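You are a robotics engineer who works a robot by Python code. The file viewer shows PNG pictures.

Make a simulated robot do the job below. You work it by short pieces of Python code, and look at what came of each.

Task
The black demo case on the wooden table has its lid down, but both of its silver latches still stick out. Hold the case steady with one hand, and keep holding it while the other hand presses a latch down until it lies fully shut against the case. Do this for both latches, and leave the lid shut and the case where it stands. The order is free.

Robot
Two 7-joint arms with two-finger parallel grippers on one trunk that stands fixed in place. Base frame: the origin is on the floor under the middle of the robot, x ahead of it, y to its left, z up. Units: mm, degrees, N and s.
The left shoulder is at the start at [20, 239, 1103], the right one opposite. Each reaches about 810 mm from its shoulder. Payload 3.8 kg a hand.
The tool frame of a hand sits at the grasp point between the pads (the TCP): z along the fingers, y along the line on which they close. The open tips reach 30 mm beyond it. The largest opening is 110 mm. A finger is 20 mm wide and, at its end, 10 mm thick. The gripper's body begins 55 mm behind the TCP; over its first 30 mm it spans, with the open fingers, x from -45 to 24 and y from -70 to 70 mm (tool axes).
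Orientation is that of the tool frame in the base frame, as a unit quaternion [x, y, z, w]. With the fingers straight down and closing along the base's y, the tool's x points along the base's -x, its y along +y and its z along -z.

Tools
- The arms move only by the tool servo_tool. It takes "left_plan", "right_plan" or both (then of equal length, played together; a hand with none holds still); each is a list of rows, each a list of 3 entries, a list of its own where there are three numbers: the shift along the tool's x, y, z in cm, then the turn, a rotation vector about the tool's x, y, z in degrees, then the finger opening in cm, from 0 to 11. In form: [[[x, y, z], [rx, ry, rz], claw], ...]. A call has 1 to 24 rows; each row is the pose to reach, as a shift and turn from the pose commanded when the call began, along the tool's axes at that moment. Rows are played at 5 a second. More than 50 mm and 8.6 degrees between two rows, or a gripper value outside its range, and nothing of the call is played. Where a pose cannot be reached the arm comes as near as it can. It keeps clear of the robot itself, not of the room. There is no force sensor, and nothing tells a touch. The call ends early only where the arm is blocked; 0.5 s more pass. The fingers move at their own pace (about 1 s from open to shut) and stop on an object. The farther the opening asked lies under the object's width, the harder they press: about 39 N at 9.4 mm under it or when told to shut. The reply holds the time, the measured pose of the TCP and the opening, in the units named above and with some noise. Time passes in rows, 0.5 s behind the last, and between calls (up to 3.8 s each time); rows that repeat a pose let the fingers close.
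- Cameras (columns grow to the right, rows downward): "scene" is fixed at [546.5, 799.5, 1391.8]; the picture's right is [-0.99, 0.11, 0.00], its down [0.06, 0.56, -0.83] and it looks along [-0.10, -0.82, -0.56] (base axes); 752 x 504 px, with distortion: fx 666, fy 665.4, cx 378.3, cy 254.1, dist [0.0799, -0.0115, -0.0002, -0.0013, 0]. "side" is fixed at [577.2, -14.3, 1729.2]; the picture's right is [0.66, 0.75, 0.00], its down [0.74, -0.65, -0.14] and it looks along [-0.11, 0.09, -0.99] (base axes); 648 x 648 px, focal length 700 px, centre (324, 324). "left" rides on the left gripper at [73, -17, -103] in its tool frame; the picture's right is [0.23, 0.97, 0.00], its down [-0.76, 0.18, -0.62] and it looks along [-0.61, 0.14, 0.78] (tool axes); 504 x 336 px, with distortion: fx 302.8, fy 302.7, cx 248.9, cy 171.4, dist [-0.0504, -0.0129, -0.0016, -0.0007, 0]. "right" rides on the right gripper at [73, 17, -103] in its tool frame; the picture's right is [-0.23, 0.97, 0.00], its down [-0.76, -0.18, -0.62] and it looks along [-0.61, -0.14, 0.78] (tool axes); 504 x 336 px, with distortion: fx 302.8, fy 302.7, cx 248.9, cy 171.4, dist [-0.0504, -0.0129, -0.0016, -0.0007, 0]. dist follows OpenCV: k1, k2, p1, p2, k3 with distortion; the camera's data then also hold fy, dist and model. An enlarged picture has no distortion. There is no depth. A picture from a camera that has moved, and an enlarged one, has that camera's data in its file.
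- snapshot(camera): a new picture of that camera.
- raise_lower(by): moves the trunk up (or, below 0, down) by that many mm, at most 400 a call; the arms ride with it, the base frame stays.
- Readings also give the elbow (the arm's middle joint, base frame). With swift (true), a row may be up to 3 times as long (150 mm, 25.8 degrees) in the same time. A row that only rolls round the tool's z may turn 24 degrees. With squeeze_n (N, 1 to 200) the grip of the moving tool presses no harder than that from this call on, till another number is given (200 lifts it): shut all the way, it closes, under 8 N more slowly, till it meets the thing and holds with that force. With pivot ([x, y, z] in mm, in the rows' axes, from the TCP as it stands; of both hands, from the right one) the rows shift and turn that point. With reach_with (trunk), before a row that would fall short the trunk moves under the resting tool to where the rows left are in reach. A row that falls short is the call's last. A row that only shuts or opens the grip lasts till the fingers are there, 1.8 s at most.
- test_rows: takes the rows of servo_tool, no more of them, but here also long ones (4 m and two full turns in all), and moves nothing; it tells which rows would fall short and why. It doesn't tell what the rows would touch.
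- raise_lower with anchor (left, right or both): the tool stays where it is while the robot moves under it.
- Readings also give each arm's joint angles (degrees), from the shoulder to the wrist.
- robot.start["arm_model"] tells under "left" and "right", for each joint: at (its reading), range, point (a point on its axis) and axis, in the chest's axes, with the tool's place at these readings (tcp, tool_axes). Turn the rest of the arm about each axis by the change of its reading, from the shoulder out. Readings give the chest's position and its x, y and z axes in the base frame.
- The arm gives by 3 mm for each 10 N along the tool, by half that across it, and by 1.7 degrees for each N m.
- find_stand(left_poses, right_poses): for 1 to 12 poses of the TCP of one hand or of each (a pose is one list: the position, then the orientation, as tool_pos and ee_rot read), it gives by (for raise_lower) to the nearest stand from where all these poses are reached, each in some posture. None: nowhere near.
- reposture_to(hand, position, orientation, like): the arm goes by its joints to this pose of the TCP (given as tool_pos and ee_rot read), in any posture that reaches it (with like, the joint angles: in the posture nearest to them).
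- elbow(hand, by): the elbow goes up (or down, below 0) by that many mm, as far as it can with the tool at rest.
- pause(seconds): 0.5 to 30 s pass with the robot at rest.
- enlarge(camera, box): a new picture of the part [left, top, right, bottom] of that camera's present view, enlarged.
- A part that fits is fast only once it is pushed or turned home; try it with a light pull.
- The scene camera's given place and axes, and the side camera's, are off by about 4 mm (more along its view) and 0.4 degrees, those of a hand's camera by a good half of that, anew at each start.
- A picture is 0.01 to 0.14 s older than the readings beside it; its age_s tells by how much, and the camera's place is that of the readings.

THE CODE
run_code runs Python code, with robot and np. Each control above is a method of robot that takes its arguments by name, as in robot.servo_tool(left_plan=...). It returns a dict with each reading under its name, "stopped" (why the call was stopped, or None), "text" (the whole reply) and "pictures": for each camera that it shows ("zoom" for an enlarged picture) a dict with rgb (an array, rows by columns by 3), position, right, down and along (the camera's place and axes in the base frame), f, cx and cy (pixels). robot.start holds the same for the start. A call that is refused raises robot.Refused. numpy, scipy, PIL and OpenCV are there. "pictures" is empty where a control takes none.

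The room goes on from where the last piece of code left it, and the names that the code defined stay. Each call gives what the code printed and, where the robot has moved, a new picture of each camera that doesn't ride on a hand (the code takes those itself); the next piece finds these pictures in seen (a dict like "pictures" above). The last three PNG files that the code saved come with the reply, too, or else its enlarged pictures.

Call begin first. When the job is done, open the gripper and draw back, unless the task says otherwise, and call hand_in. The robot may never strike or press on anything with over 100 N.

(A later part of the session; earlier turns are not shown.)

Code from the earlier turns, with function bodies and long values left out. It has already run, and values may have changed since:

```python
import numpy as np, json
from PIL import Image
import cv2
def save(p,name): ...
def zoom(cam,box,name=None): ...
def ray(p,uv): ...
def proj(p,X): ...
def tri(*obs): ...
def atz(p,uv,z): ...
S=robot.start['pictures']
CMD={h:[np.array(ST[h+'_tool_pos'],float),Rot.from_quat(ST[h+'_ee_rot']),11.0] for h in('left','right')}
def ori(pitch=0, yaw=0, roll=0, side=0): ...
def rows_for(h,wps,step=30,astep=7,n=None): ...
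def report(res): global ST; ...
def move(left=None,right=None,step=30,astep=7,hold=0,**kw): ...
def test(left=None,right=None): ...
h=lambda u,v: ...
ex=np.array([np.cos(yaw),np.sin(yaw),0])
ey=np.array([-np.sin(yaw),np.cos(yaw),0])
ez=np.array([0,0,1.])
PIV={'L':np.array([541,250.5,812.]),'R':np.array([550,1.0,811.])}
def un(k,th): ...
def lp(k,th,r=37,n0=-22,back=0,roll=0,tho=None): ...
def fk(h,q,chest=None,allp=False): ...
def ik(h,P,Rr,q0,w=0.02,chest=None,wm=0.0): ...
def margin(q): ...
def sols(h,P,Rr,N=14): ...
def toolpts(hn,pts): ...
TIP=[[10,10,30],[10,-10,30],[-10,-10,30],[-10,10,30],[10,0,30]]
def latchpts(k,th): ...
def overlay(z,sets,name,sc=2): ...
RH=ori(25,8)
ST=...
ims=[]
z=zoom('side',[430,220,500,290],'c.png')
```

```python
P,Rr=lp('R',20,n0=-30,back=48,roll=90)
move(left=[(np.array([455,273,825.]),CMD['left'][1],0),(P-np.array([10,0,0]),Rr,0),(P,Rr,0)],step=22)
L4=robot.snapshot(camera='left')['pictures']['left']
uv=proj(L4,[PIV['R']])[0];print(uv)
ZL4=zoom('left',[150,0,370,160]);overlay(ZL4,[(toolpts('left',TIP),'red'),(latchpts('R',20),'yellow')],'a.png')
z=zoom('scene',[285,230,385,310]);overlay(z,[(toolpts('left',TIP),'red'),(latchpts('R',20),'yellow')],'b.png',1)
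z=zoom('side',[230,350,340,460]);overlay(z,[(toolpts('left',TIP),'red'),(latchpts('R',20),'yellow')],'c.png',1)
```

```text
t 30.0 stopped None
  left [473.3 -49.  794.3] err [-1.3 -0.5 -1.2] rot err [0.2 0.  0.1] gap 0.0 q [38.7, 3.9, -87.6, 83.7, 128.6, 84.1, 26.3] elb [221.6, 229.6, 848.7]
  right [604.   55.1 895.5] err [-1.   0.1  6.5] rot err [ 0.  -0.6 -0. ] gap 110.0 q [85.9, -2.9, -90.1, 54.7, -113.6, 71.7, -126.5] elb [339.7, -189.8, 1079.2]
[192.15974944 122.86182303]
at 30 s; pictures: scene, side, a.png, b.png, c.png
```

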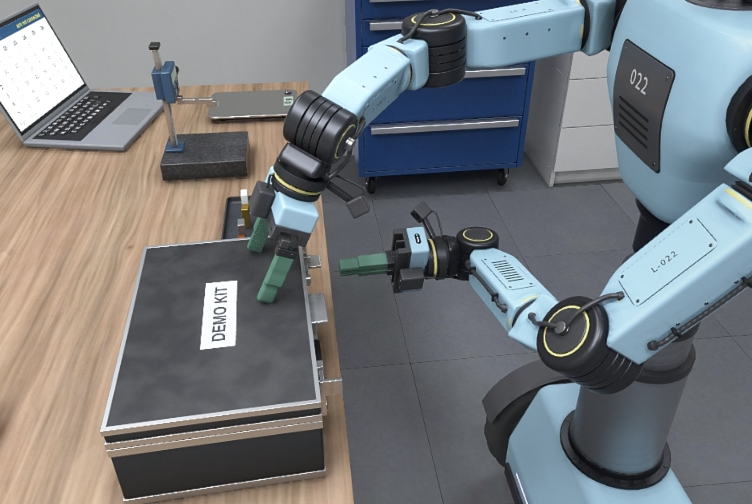

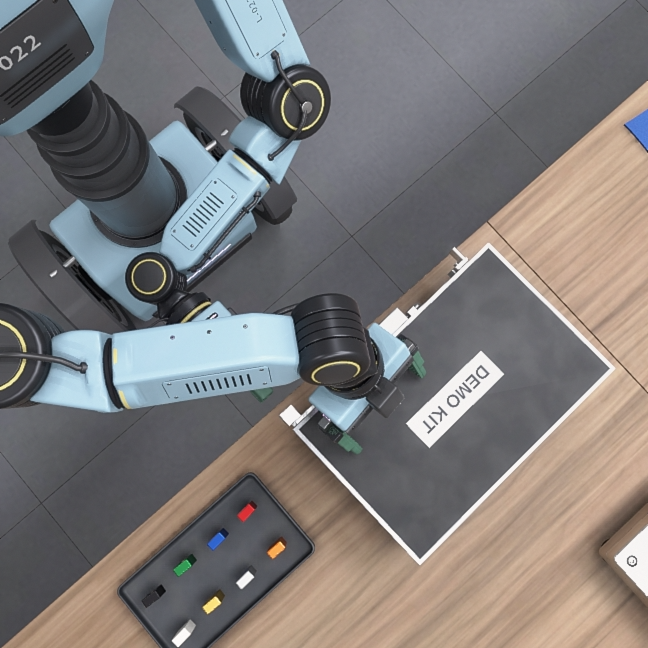

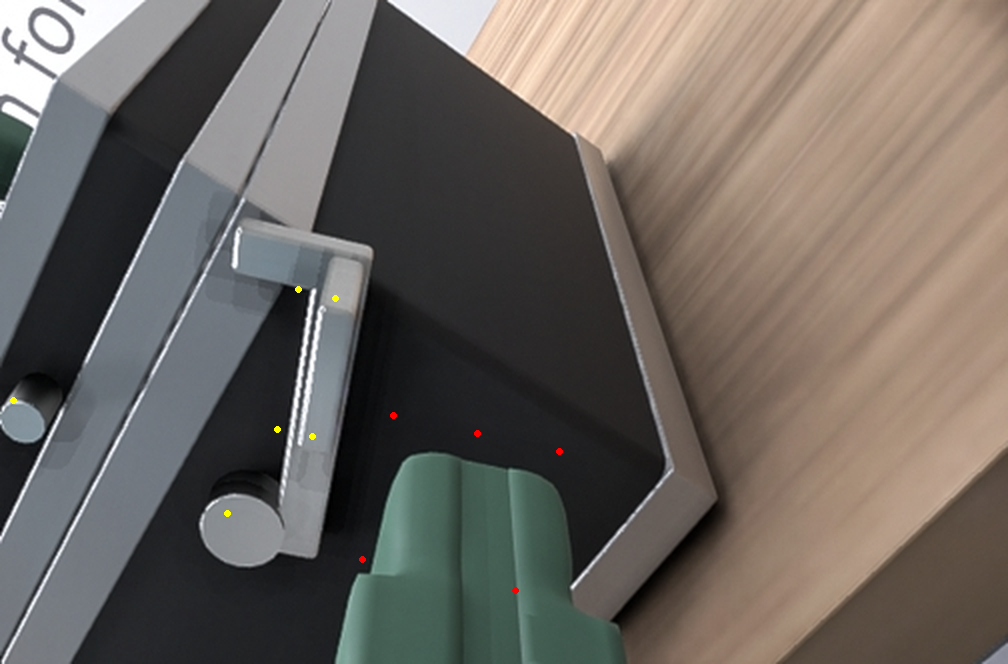

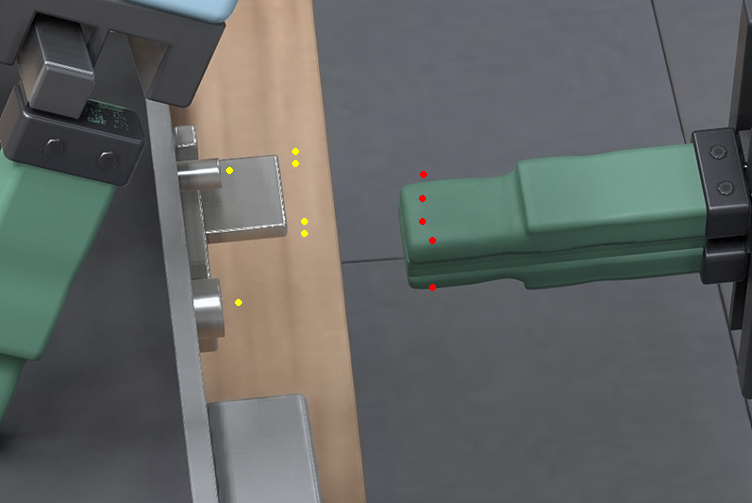

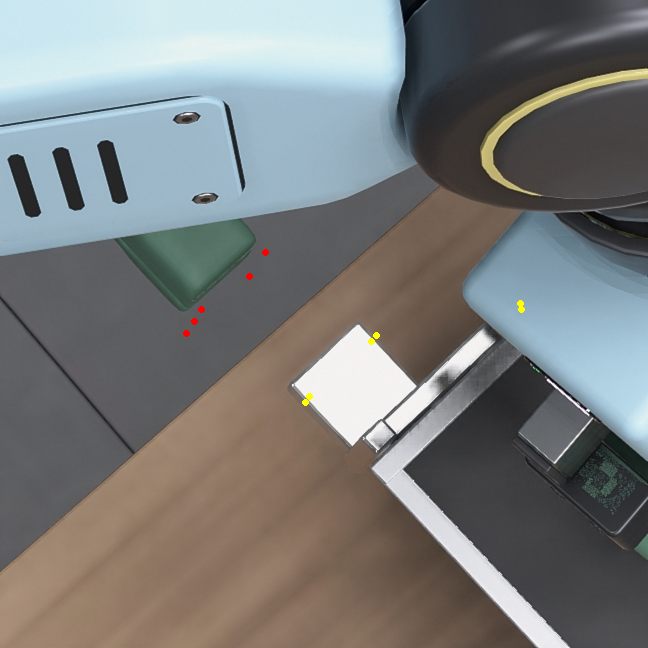

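```python
PIV['R']=np.array([549.9,-0.6,811.0])
move(left=[(*lp('R',20,n0=-29,back=2,roll=90),0)],step=9)
z=zoom('left',[120,60,330,210]);overlay(z,[],'a.png')
z=zoom('scene',[285,230,385,310],'b.png')
```

```text
t 31.5 stopped None
  left [520.5 -44.6 796.6] err [0.7 2.  0.2] rot err [0.1 0.  0. ] gap 0.0 q [42.1, 2.3, -85.4, 75.7, 130.9, 77.9, 29.3] elb [239.9, 224.2, 864.6]
  right [604.   55.1 895.5] err [-1.   0.1  6.5] rot err [ 0.  -0.6 -0. ] gap 110.0 q [85.8, -3.0, -90.2, 54.7, -113.7, 71.7, -126.5] elb [340.3, -193.4, 1079.9]
at 32 s; pictures: scene, side, a.png, b.png
```

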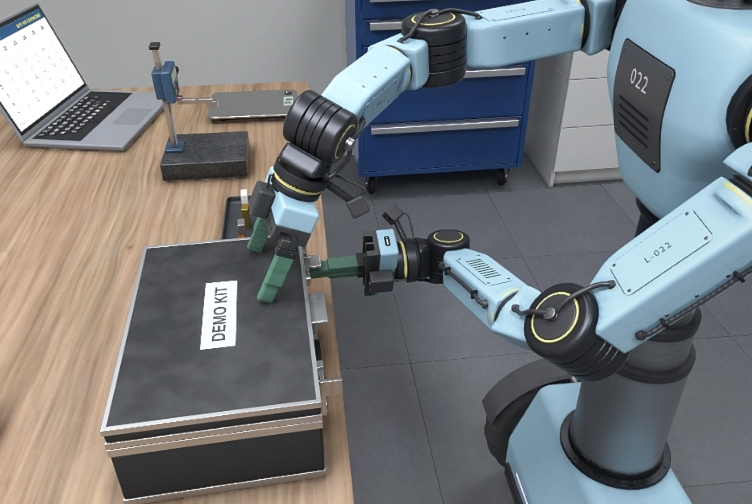

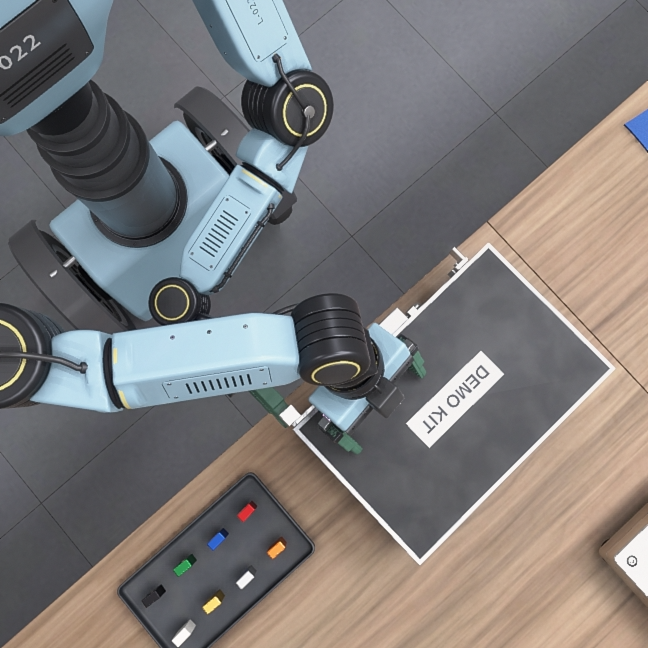

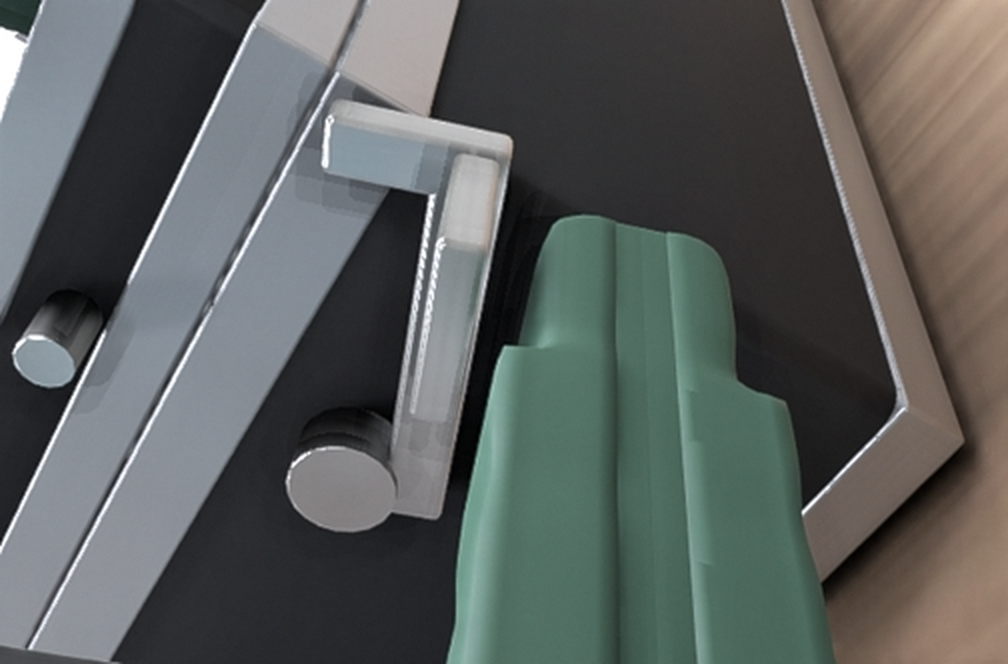

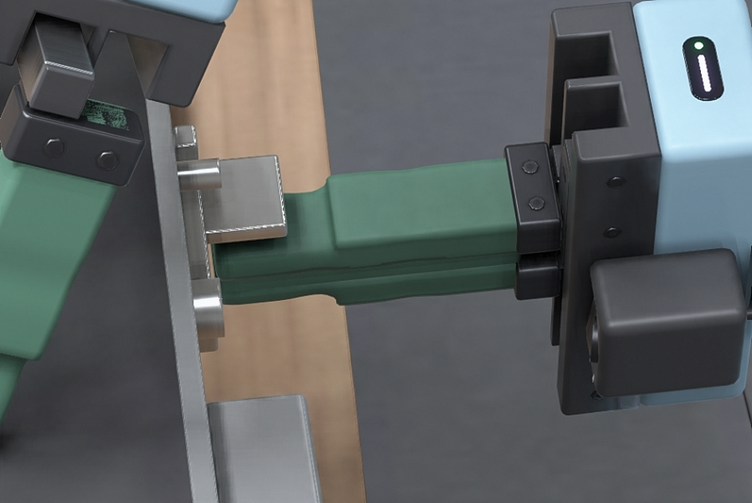

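```python
w=[(*lp('R',20,n0=-25,back=2,roll=90),0),(*lp('R',20,n0=-22,back=2,roll=90),0)]+[(*lp('R',t,n0=-22,back=2,roll=90),0) for t in np.arange(24,69,4)]
move(left=w,step=9)
z=zoom('left',[120,60,330,210]);overlay(z,[],'a.png')
z=zoom('scene',[280,190,440,310],'b.png')
```

```text
t 34.7 stopped None
  left [518.8 -37.1 837.9] err [-0.5 -1.   0.8] rot err [ 0.1  0.  -0.3] gap 0.0 q [36.4, 4.3, -73.6, 85.4, 126.7, 73.6, 65.3] elb [217.8, 236.0, 845.3]
  right [604.   55.1 895.5] err [-1.   0.1  6.5] rot err [ 0.  -0.6 -0. ] gap 110.0 q [85.9, -3.0, -90.1, 54.7, -113.6, 71.7, -126.5] elb [342.2, -191.8, 1081.6]
at 35 s; pictures: scene, side, a.png, b.png
```

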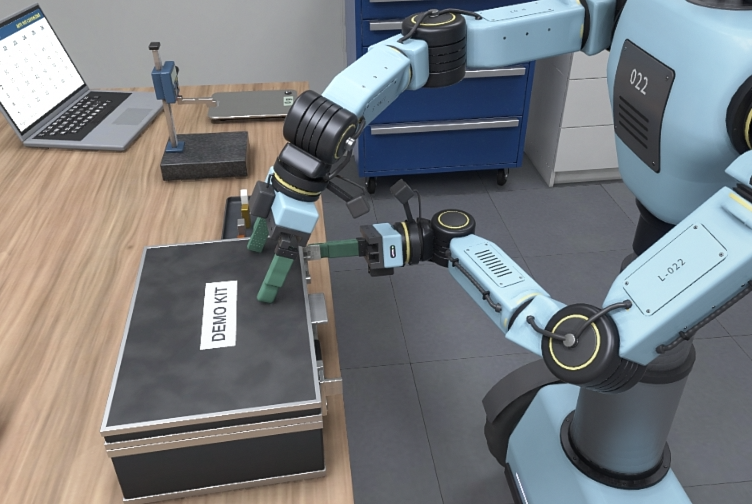

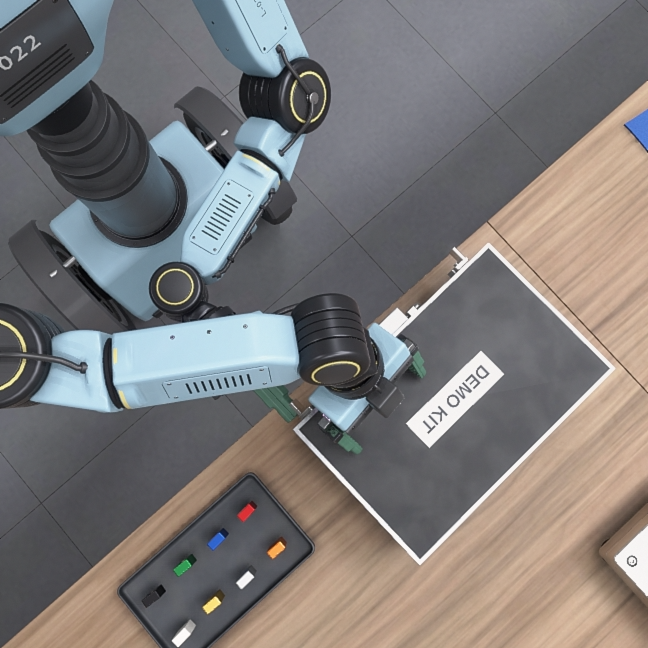

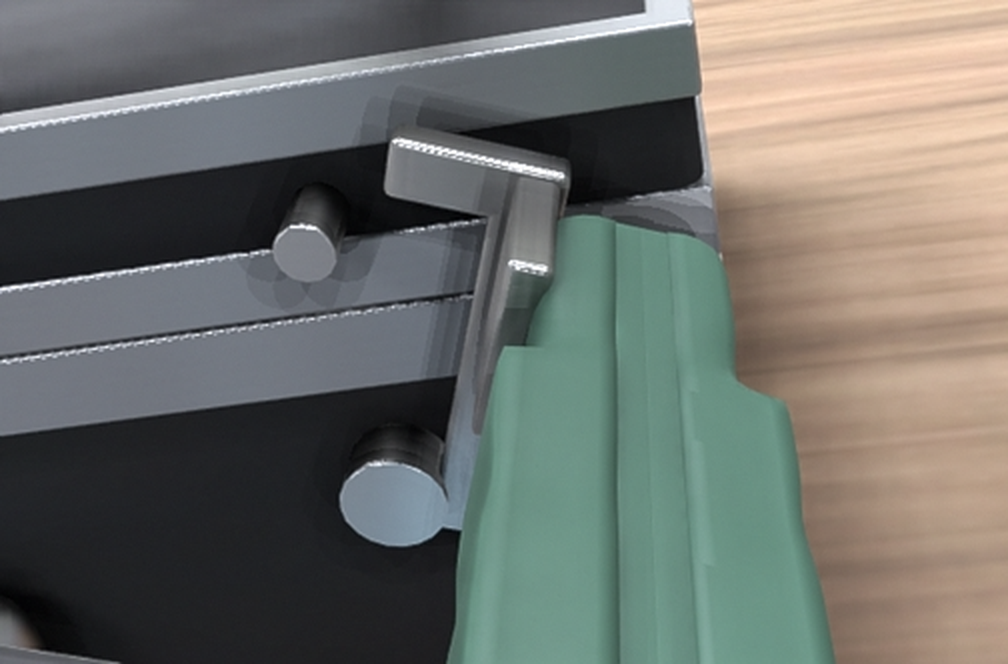

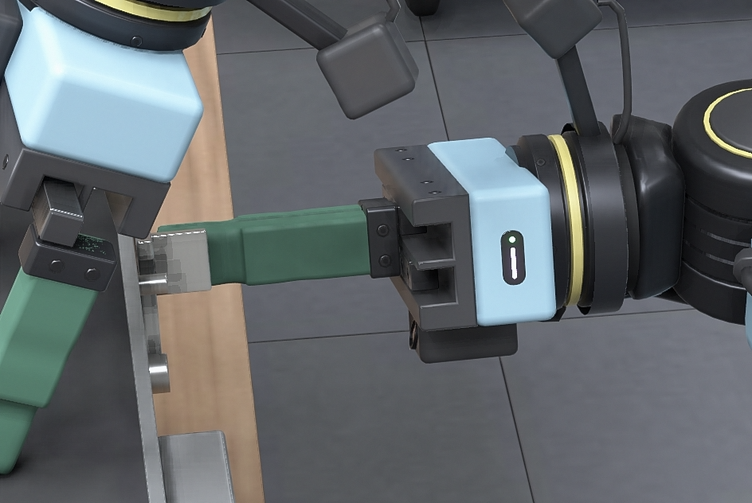

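```python
move(left=[(*lp('R',t,n0=-22,back=2,roll=90),0) for t in (71,74,77,80,83,86,88,90)],step=9)
ims=[zoom('left',[160,80,280,200])['rgb']]
for n0 in (-20.5,-19):
    move(left=[(*lp('R',90,n0=n0,back=2,roll=90),0)],step=9,hold=1)
    z=zoom('left',[160,80,280,200]);ims.append(z['rgb'])
Image.fromarray(np.hstack(ims)).save('a.png')
overlay(z,[],'b.png')
```

```text
t 36.6 stopped None
  left [518.6 -22.8 847. ] err [-0.2  1.1 -1. ] rot err [ 0.1  0.2 -0.3] gap 0.0 q [34.1, 5.7, -69.8, 89.1, 126.0, 71.8, 83.7] elb [212.5, 240.9, 840.1]
  right [604.   55.1 895.5] err [-1.   0.1  6.5] rot err [ 0.  -0.6 -0. ] gap 110.0 q [85.9, -3.0, -90.1, 54.7, -113.6, 71.7, -126.5] elb [342.2, -191.8, 1081.6]
t 37.1 stopped None
  left [518.6 -22.7 847.1] err [-0.2 -0.3 -0.9] rot err [ 0.  -0.  -0.4] gap 0.0 q [34.0, 5.8, -69.8, 89.2, 126.0, 71.7, 83.7] elb [208.7, 244.6, 838.4]
  right [604.   55.1 895.5] err [-1.   0.1  6.5] rot err [ 0.  -0.6 -0. ] gap 110.0 q [85.9, -3.0, -90.2, 54.7, -113.6, 71.7, -126.5] elb [340.6, -190.7, 1081.8]
t 37.6 stopped None
  left [518.5 -22.3 847.1] err [-0.2 -1.4 -0.9] rot err [-0.2  0.2 -0.7] gap 0.0 q [33.9, 6.1, -69.7, 89.6, 126.1, 71.5, 83.7] elb [210.3, 246.3, 840.6]
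  right [604.   55.1 895.5] err [-1.   0.1  6.5] rot err [ 0.  -0.6 -0. ] gap 110.0 q [85.9, -3.0, -90.2, 54.7, -113.6, 71.8, -126.5] elb [340.6, -190.7, 1081.8]
at 38 s; pictures: scene, side, a.png, b.png
```

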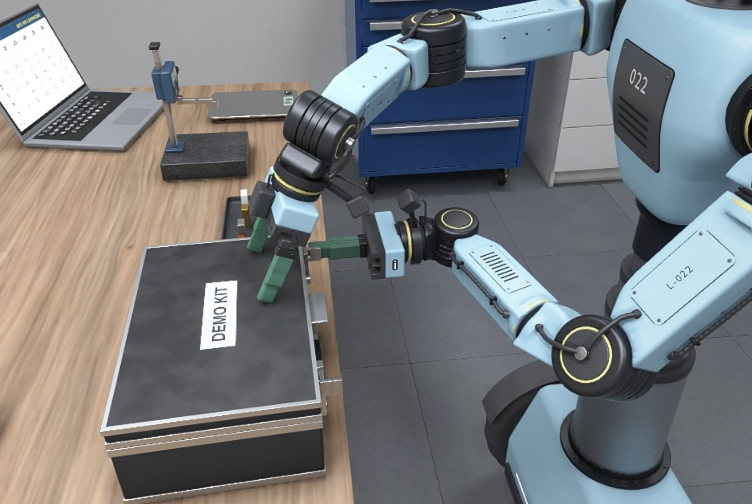

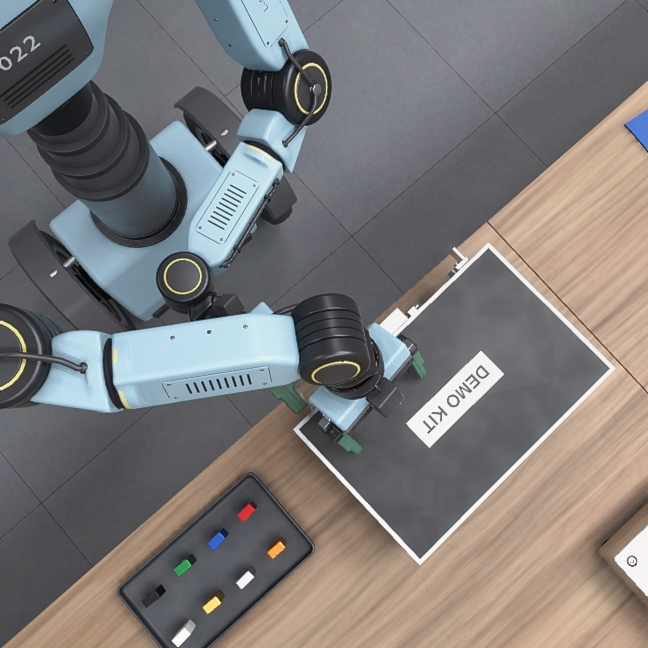

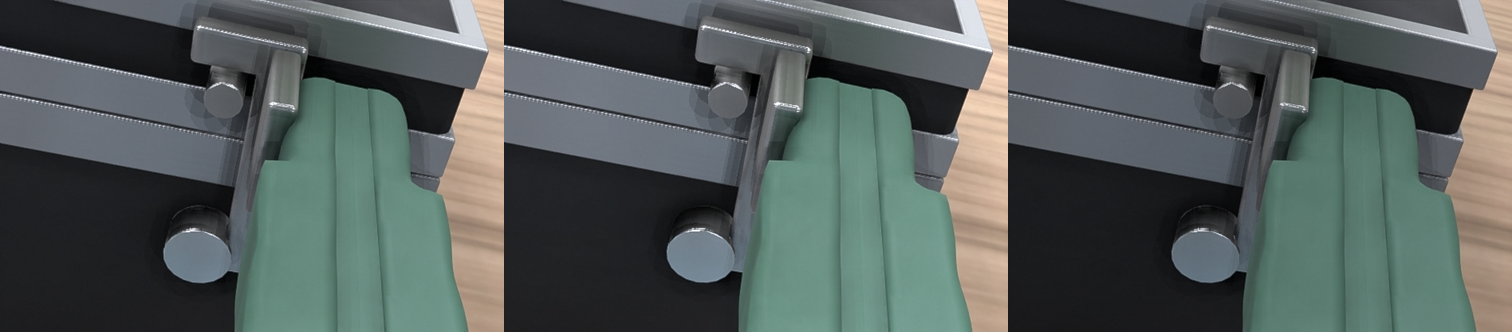

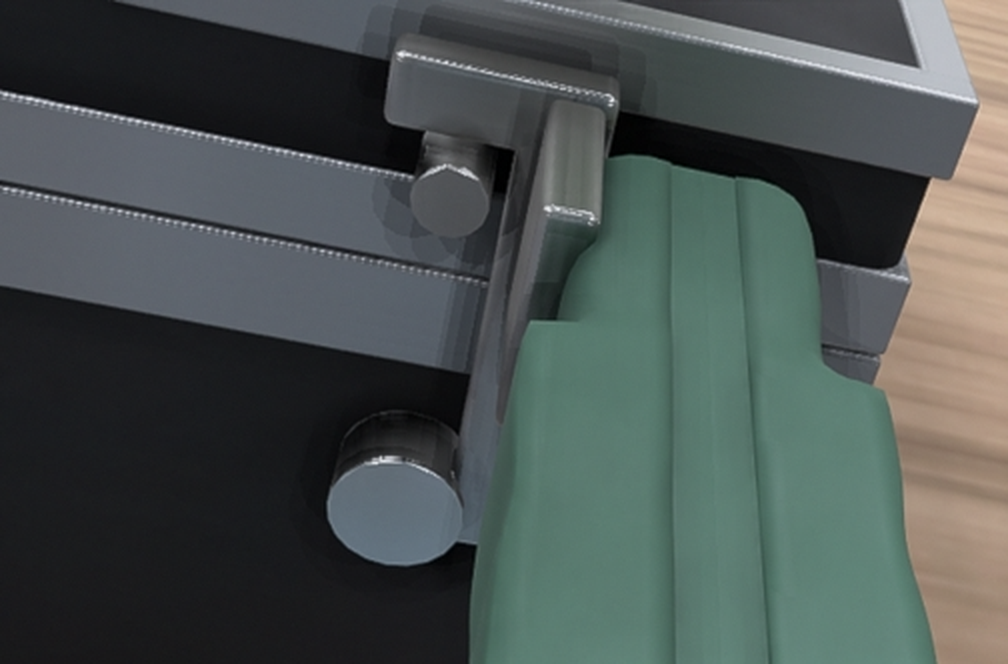

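```python
move(left=[(*lp('R',90,n0=-27,back=2,roll=90),0)],step=4)
P,Rr=lp('R',90,n0=-27,back=45,roll=90)
move(left=[(P,Rr,0)],step=10)
P2=P+np.array([0,10,-45.])
move(left=[(P2,Rr,0)],step=15)
L5=robot.snapshot(camera='left')['pictures']['left']
print(proj(L5,latchpts('R',90)))
def rect(z,k,depth,name=None,sc=8):
    # orthographic front view on the plane 'depth' mm behind the pivot face
    a=np.arange(-40,40,1/sc);b=np.arange(65,-20,-1/sc);A,B=np.meshgrid(a,b)
    X=PIV[k]+depth*ex-A.reshape(-1,1)*ey+B.reshape(-1,1)*ez
    uv=proj(z,X).reshape(A.shape+(2,)).astype(np.float32)
    im=cv2.remap(z['rgb'],uv[...,0],uv[...,1],cv2.INTER_CUBIC)
    if name: Image.fromarray(im).save(name)
    return im
uv=proj(L5,latchpts('R',90));c=uv[:2].mean(0)
ZR5=zoom('left',[int(c[0]-75),max(0,int(c[1]-60)),int(c[0]+75),int(c[1]+55)])
overlay(ZR5,[],'a.png');rect(ZR5,'R',3,'b.png')
```

```text
t 38.6 stopped None
  left [519.9 -26.8 847.8] err [ 0.9  2.1 -0.2] rot err [ 0.  -0.  -0.1] gap 0.0 q [34.0, 4.9, -69.6, 88.4, 125.7, 71.8, 83.5] elb [209.1, 239.5, 841.8]
  right [604.   55.1 895.5] err [-1.   0.1  6.5] rot err [ 0.  -0.6 -0. ] gap 110.0 q [85.9, -2.9, -90.1, 54.7, -113.6, 71.7, -126.5] elb [340.7, -193.6, 1080.7]
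t 40.1 stopped None
  left [476.4 -28.1 847.9] err [ 0.3  2.6 -0.1] rot err [ 0.1  0.2 -0.2] gap 0.0 q [30.2, 6.2, -71.8, 95.7, 123.2, 76.6, 80.9] elb [191.1, 242.4, 829.5]
  right [604.   55.1 895.5] err [-1.   0.1  6.5] rot err [ 0.  -0.6 -0. ] gap 110.0 q [85.9, -3.0, -90.1, 54.7, -113.6, 71.7, -126.5] elb [340.7, -193.6, 1080.7]
t 41.4 stopped None
  left [476.1 -20.2 802.7] err [ 0.   0.5 -0.3] rot err [ 0.  -0.   0.1] gap 0.0 q [28.4, 7.3, -73.7, 89.7, 119.7, 74.4, 88.7] elb [181.3, 250.8, 824.6]
  right [604.   55.1 895.5] err [-1.   0.1  6.5] rot err [ 0.  -0.6 -0. ] gap 110.0 q [85.9, -3.0, -90.1, 54.7, -113.6, 71.7, -126.5] elb [340.7, -193.6, 1080.7]
[[225.81780613  65.71087003]
 [239.07012542  -3.24409829]
 [247.27616084  30.58186094]
 [257.48031892 -15.74093182]
 [268.00586105 -12.92544087]
 [257.04668699  32.98723006]]
at 41 s; pictures: scene, side, a.png, b.png
```

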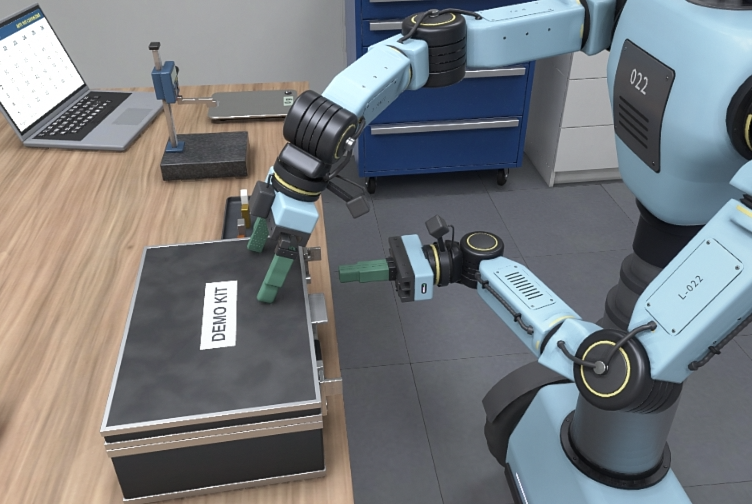

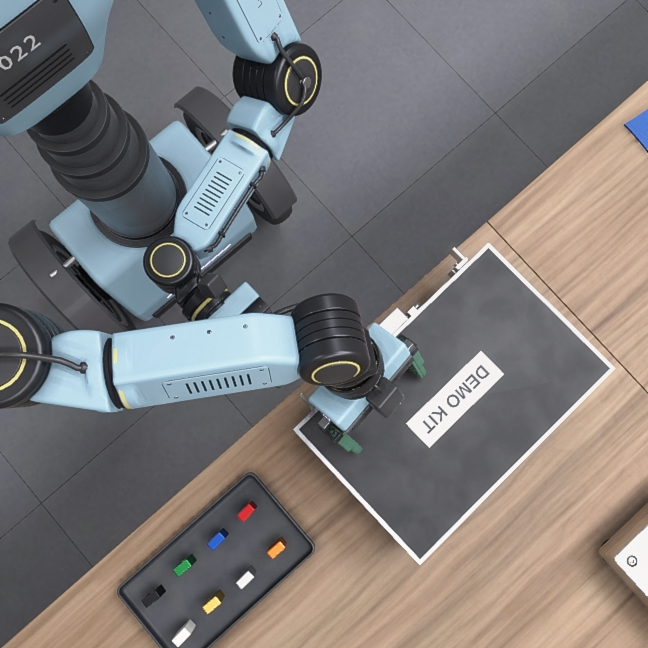

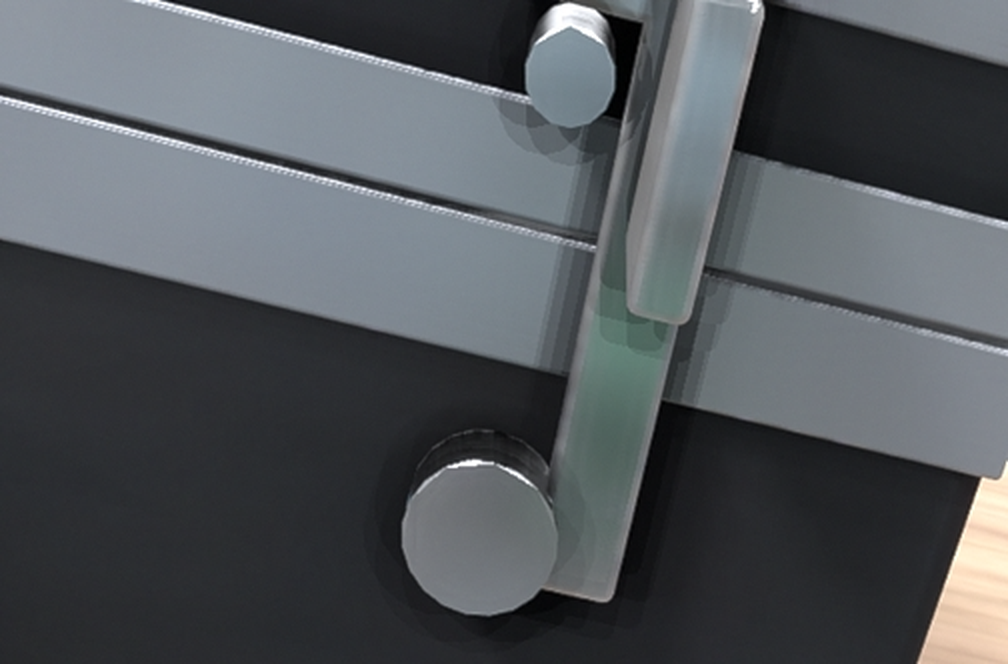

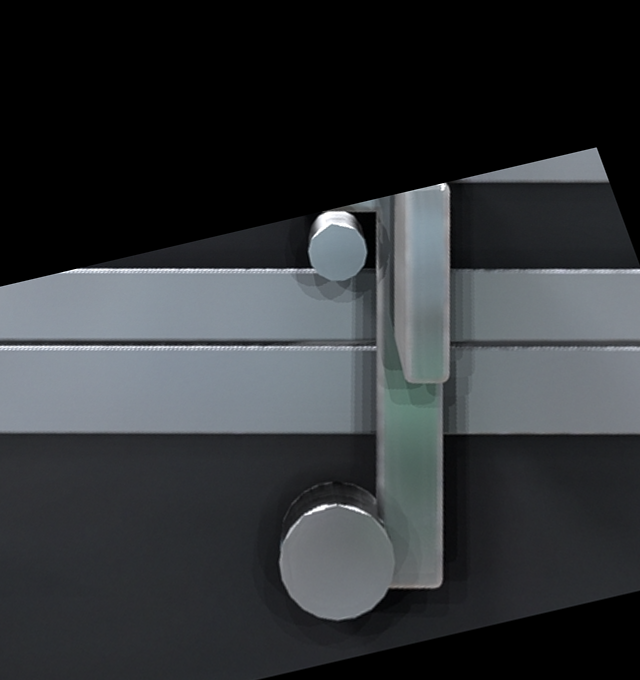

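```python
move(left=[(np.array([455,-20,825.]),Rr,0)],step=15)
L6=robot.snapshot(camera='left')['pictures']['left']
c=proj(L6,latchpts('R',90))[:2].mean(0)
z=zoom('left',[int(c[0]-75),max(0,int(c[1]-55)),int(c[0]+75),int(c[1]+55)]);imR=rect(z,'R',3)
move(left=[(np.array([450,228,825.]),Rr,0)],step=22)
L7=robot.snapshot(camera='left')['pictures']['left']
c=proj(L7,latchpts('L',90))[:2].mean(0)
z=zoom('left',[int(c[0]-75),max(0,int(c[1]-55)),int(c[0]+75),int(c[1]+55)]);imL=rect(z,'L',3)
Image.fromarray(np.hstack([imL,imR])).save('a.png')
```

```text
t 42.3 stopped None
  left [455.2 -18.8 825.1] err [0.2 1.2 0.1] rot err [-0.   0.2 -0.1] gap 0.0 q [26.8, 8.4, -73.4, 96.9, 119.9, 77.0, 83.5] elb [169.6, 257.3, 817.8]
  right [604.   55.1 895.5] err [-1.   0.1  6.5] rot err [ 0.  -0.6 -0. ] gap 110.0 q [85.9, -3.0, -90.1, 54.7, -113.6, 71.7, -126.5] elb [340.7, -193.6, 1080.7]
t 45.1 stopped None
  left [450.1 229.4 825.1] err [0.1 1.4 0.1] rot err [ 0.1  0.2 -0.2] gap 0.0 q [21.1, 50.6, -65.7, 118.4, 125.1, 65.3, 100.3] elb [112.7, 474.2, 893.4]
  right [604.   55.1 895.5] err [-1.   0.1  6.5] rot err [ 0.  -0.6 -0. ] gap 110.0 q [85.9, -3.0, -90.1, 54.7, -113.6, 71.7, -126.5] elb [340.7, -193.6, 1080.7]
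at 45 s; pictures: scene, side, a.png
```

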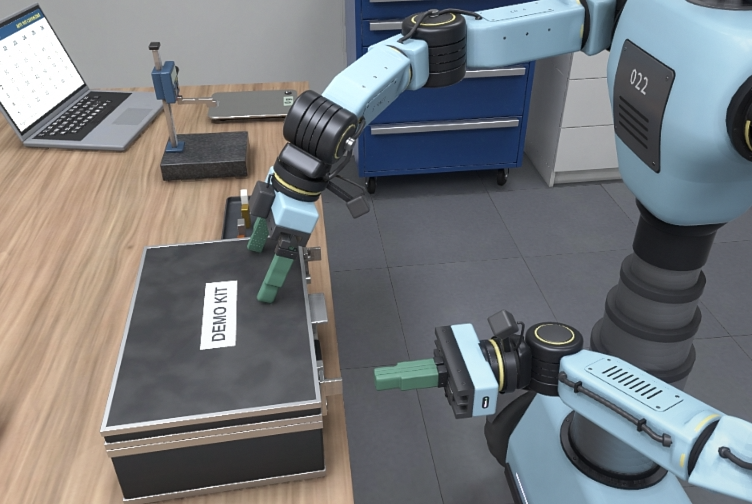

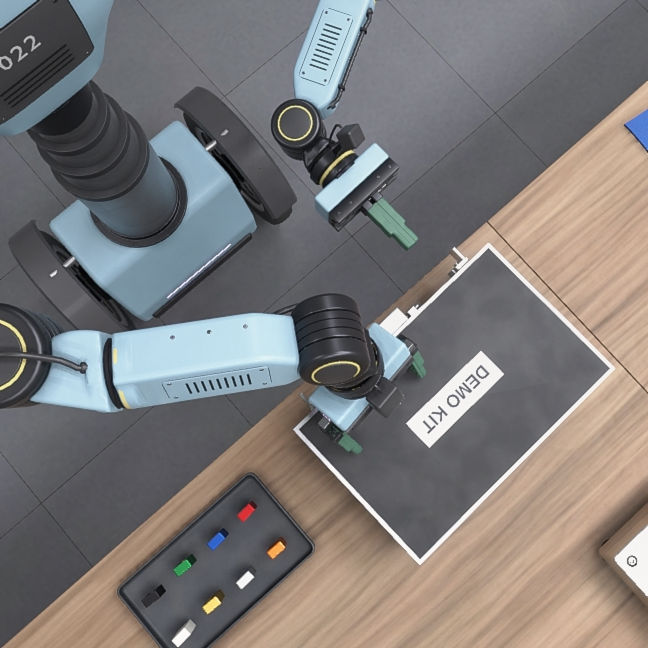

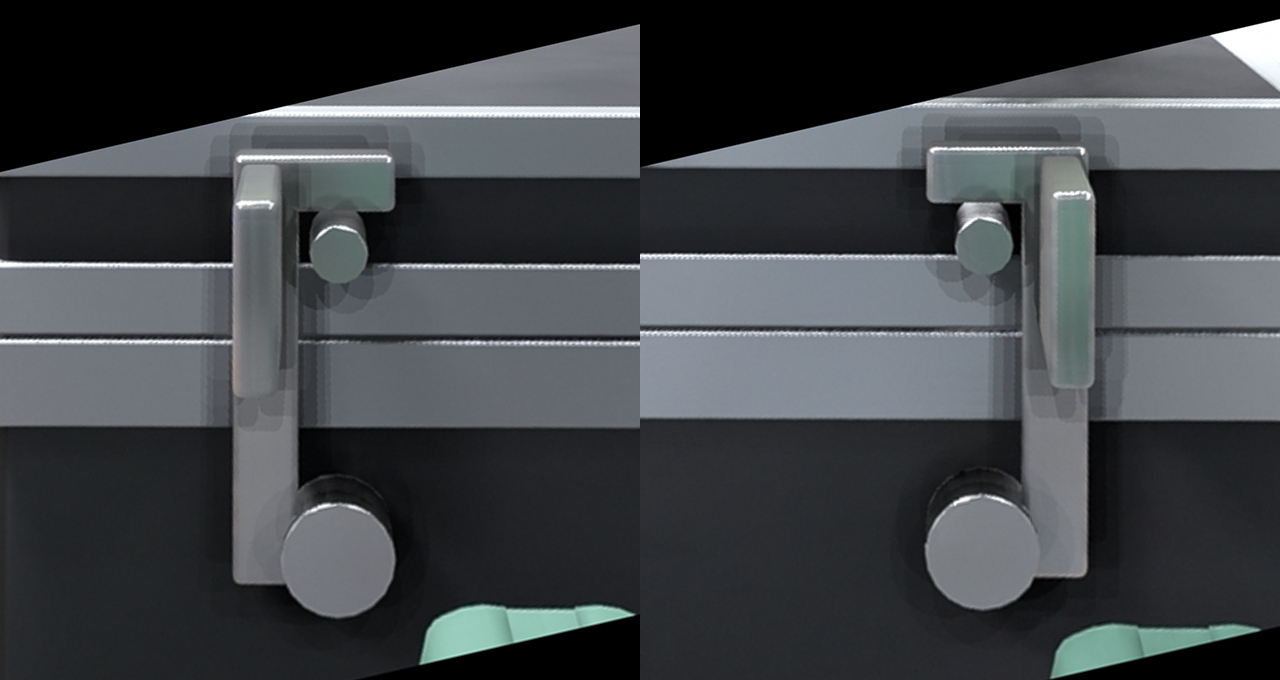

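```python
move(right=[([605,55,905],RH,11),([600,52,965],RH,11)],step=10)
move(right=[([470,-80,1010],ori(20,0),11)],left=[(np.array([415,300,880.]),Rr,11)],step=22,hold=2)
robot.pause(seconds=2)
z=zoom('side',[270,220,510,460],'a.png')
z=zoom('scene',[260,220,400,440],'b.png')
D=robot.snapshot(camera='side')['pictures']['side']
Image.fromarray((D['rgb']//2+S['side']['rgb']//2).astype(np.uint8)).save('c.png')
```

```text
t 47.2 stopped None
  left [451.7 229.2 825.5] err [1.7 1.2 0.5] rot err [ 0.1  0.2 -0. ] gap 0.0 q [21.1, 50.5, -65.7, 118.4, 125.1, 65.4, 100.3] elb [113.5, 466.5, 897.4]
  right [599.   52.3 966.3] err [-1.   0.3  1.3] rot err [-0.1 -0.1 -0.2] gap 110.1 q [92.4, -1.9, -87.1, 56.9, -109.3, 78.0, -127.6] elb [341.3, -198.9, 1118.2]
t 49.6 stopped None
  left [415.8 301.2 879.7] err [ 0.8  1.2 -0.3] rot err [-0.   0.2 -0.2] gap 109.7 q [16.8, 69.6, -61.0, 131.3, 128.3, 64.6, 106.8] elb [72.8, 533.0, 979.6]
  right [ 470.4  -80.1 1009.8] err [ 0.4 -0.1 -0.2] rot err [0.3 0.1 0.3] gap 110.1 q [94.9, 27.6, -81.0, 105.2, -102.4, 94.9, -104.1] elb [316.2, -362.8, 1135.6]
at 52 s; pictures: scene, side, a.png, b.png, c.png
```

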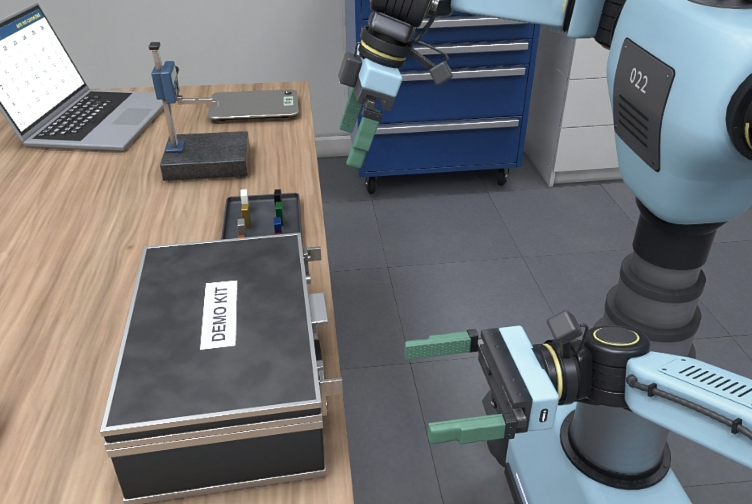

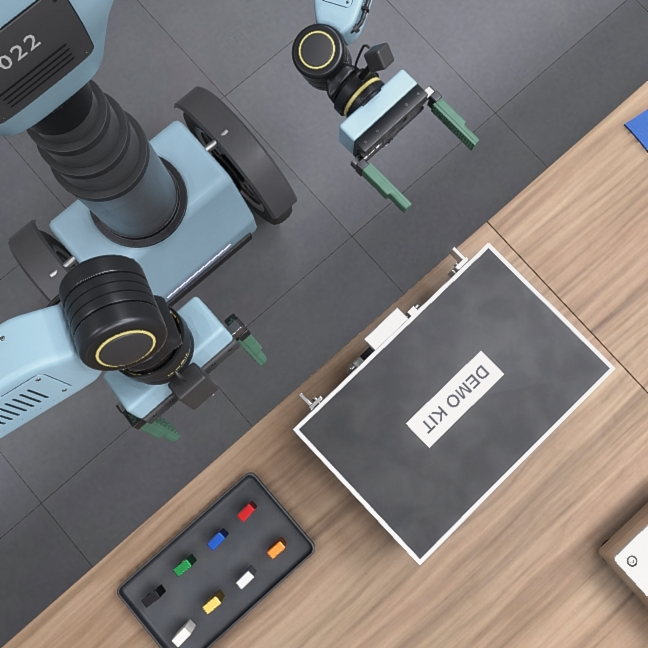

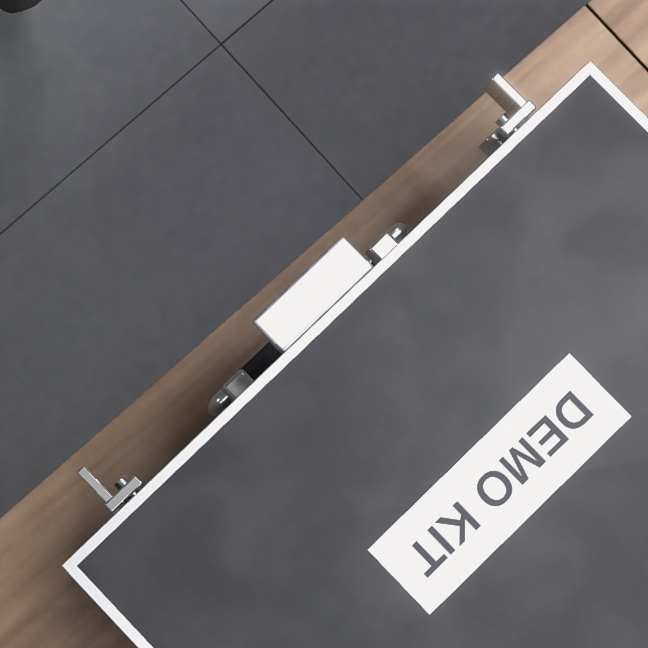

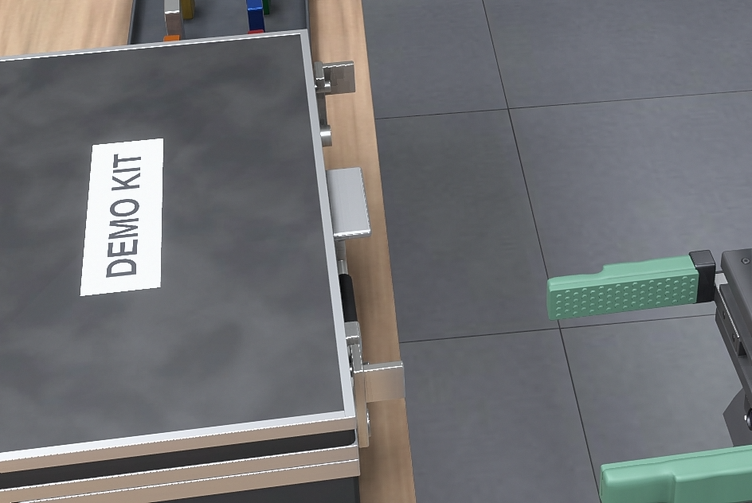

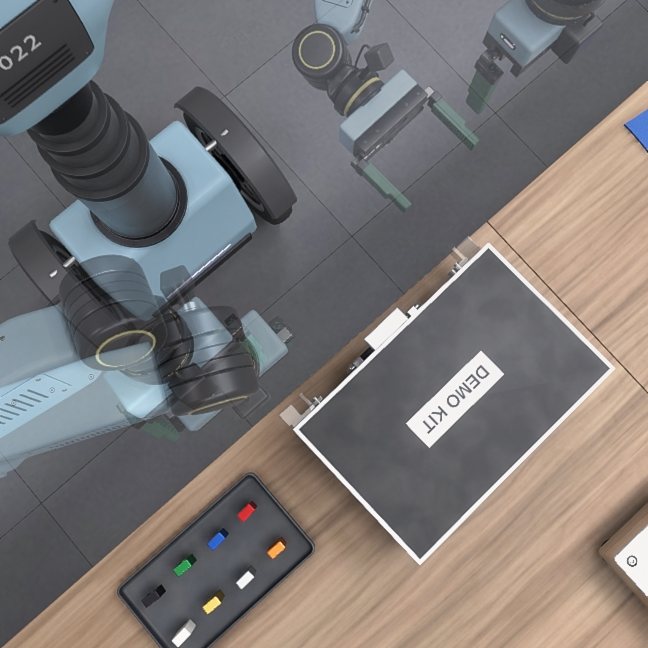

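Request:
hand_in()

```text
Handed in.
```

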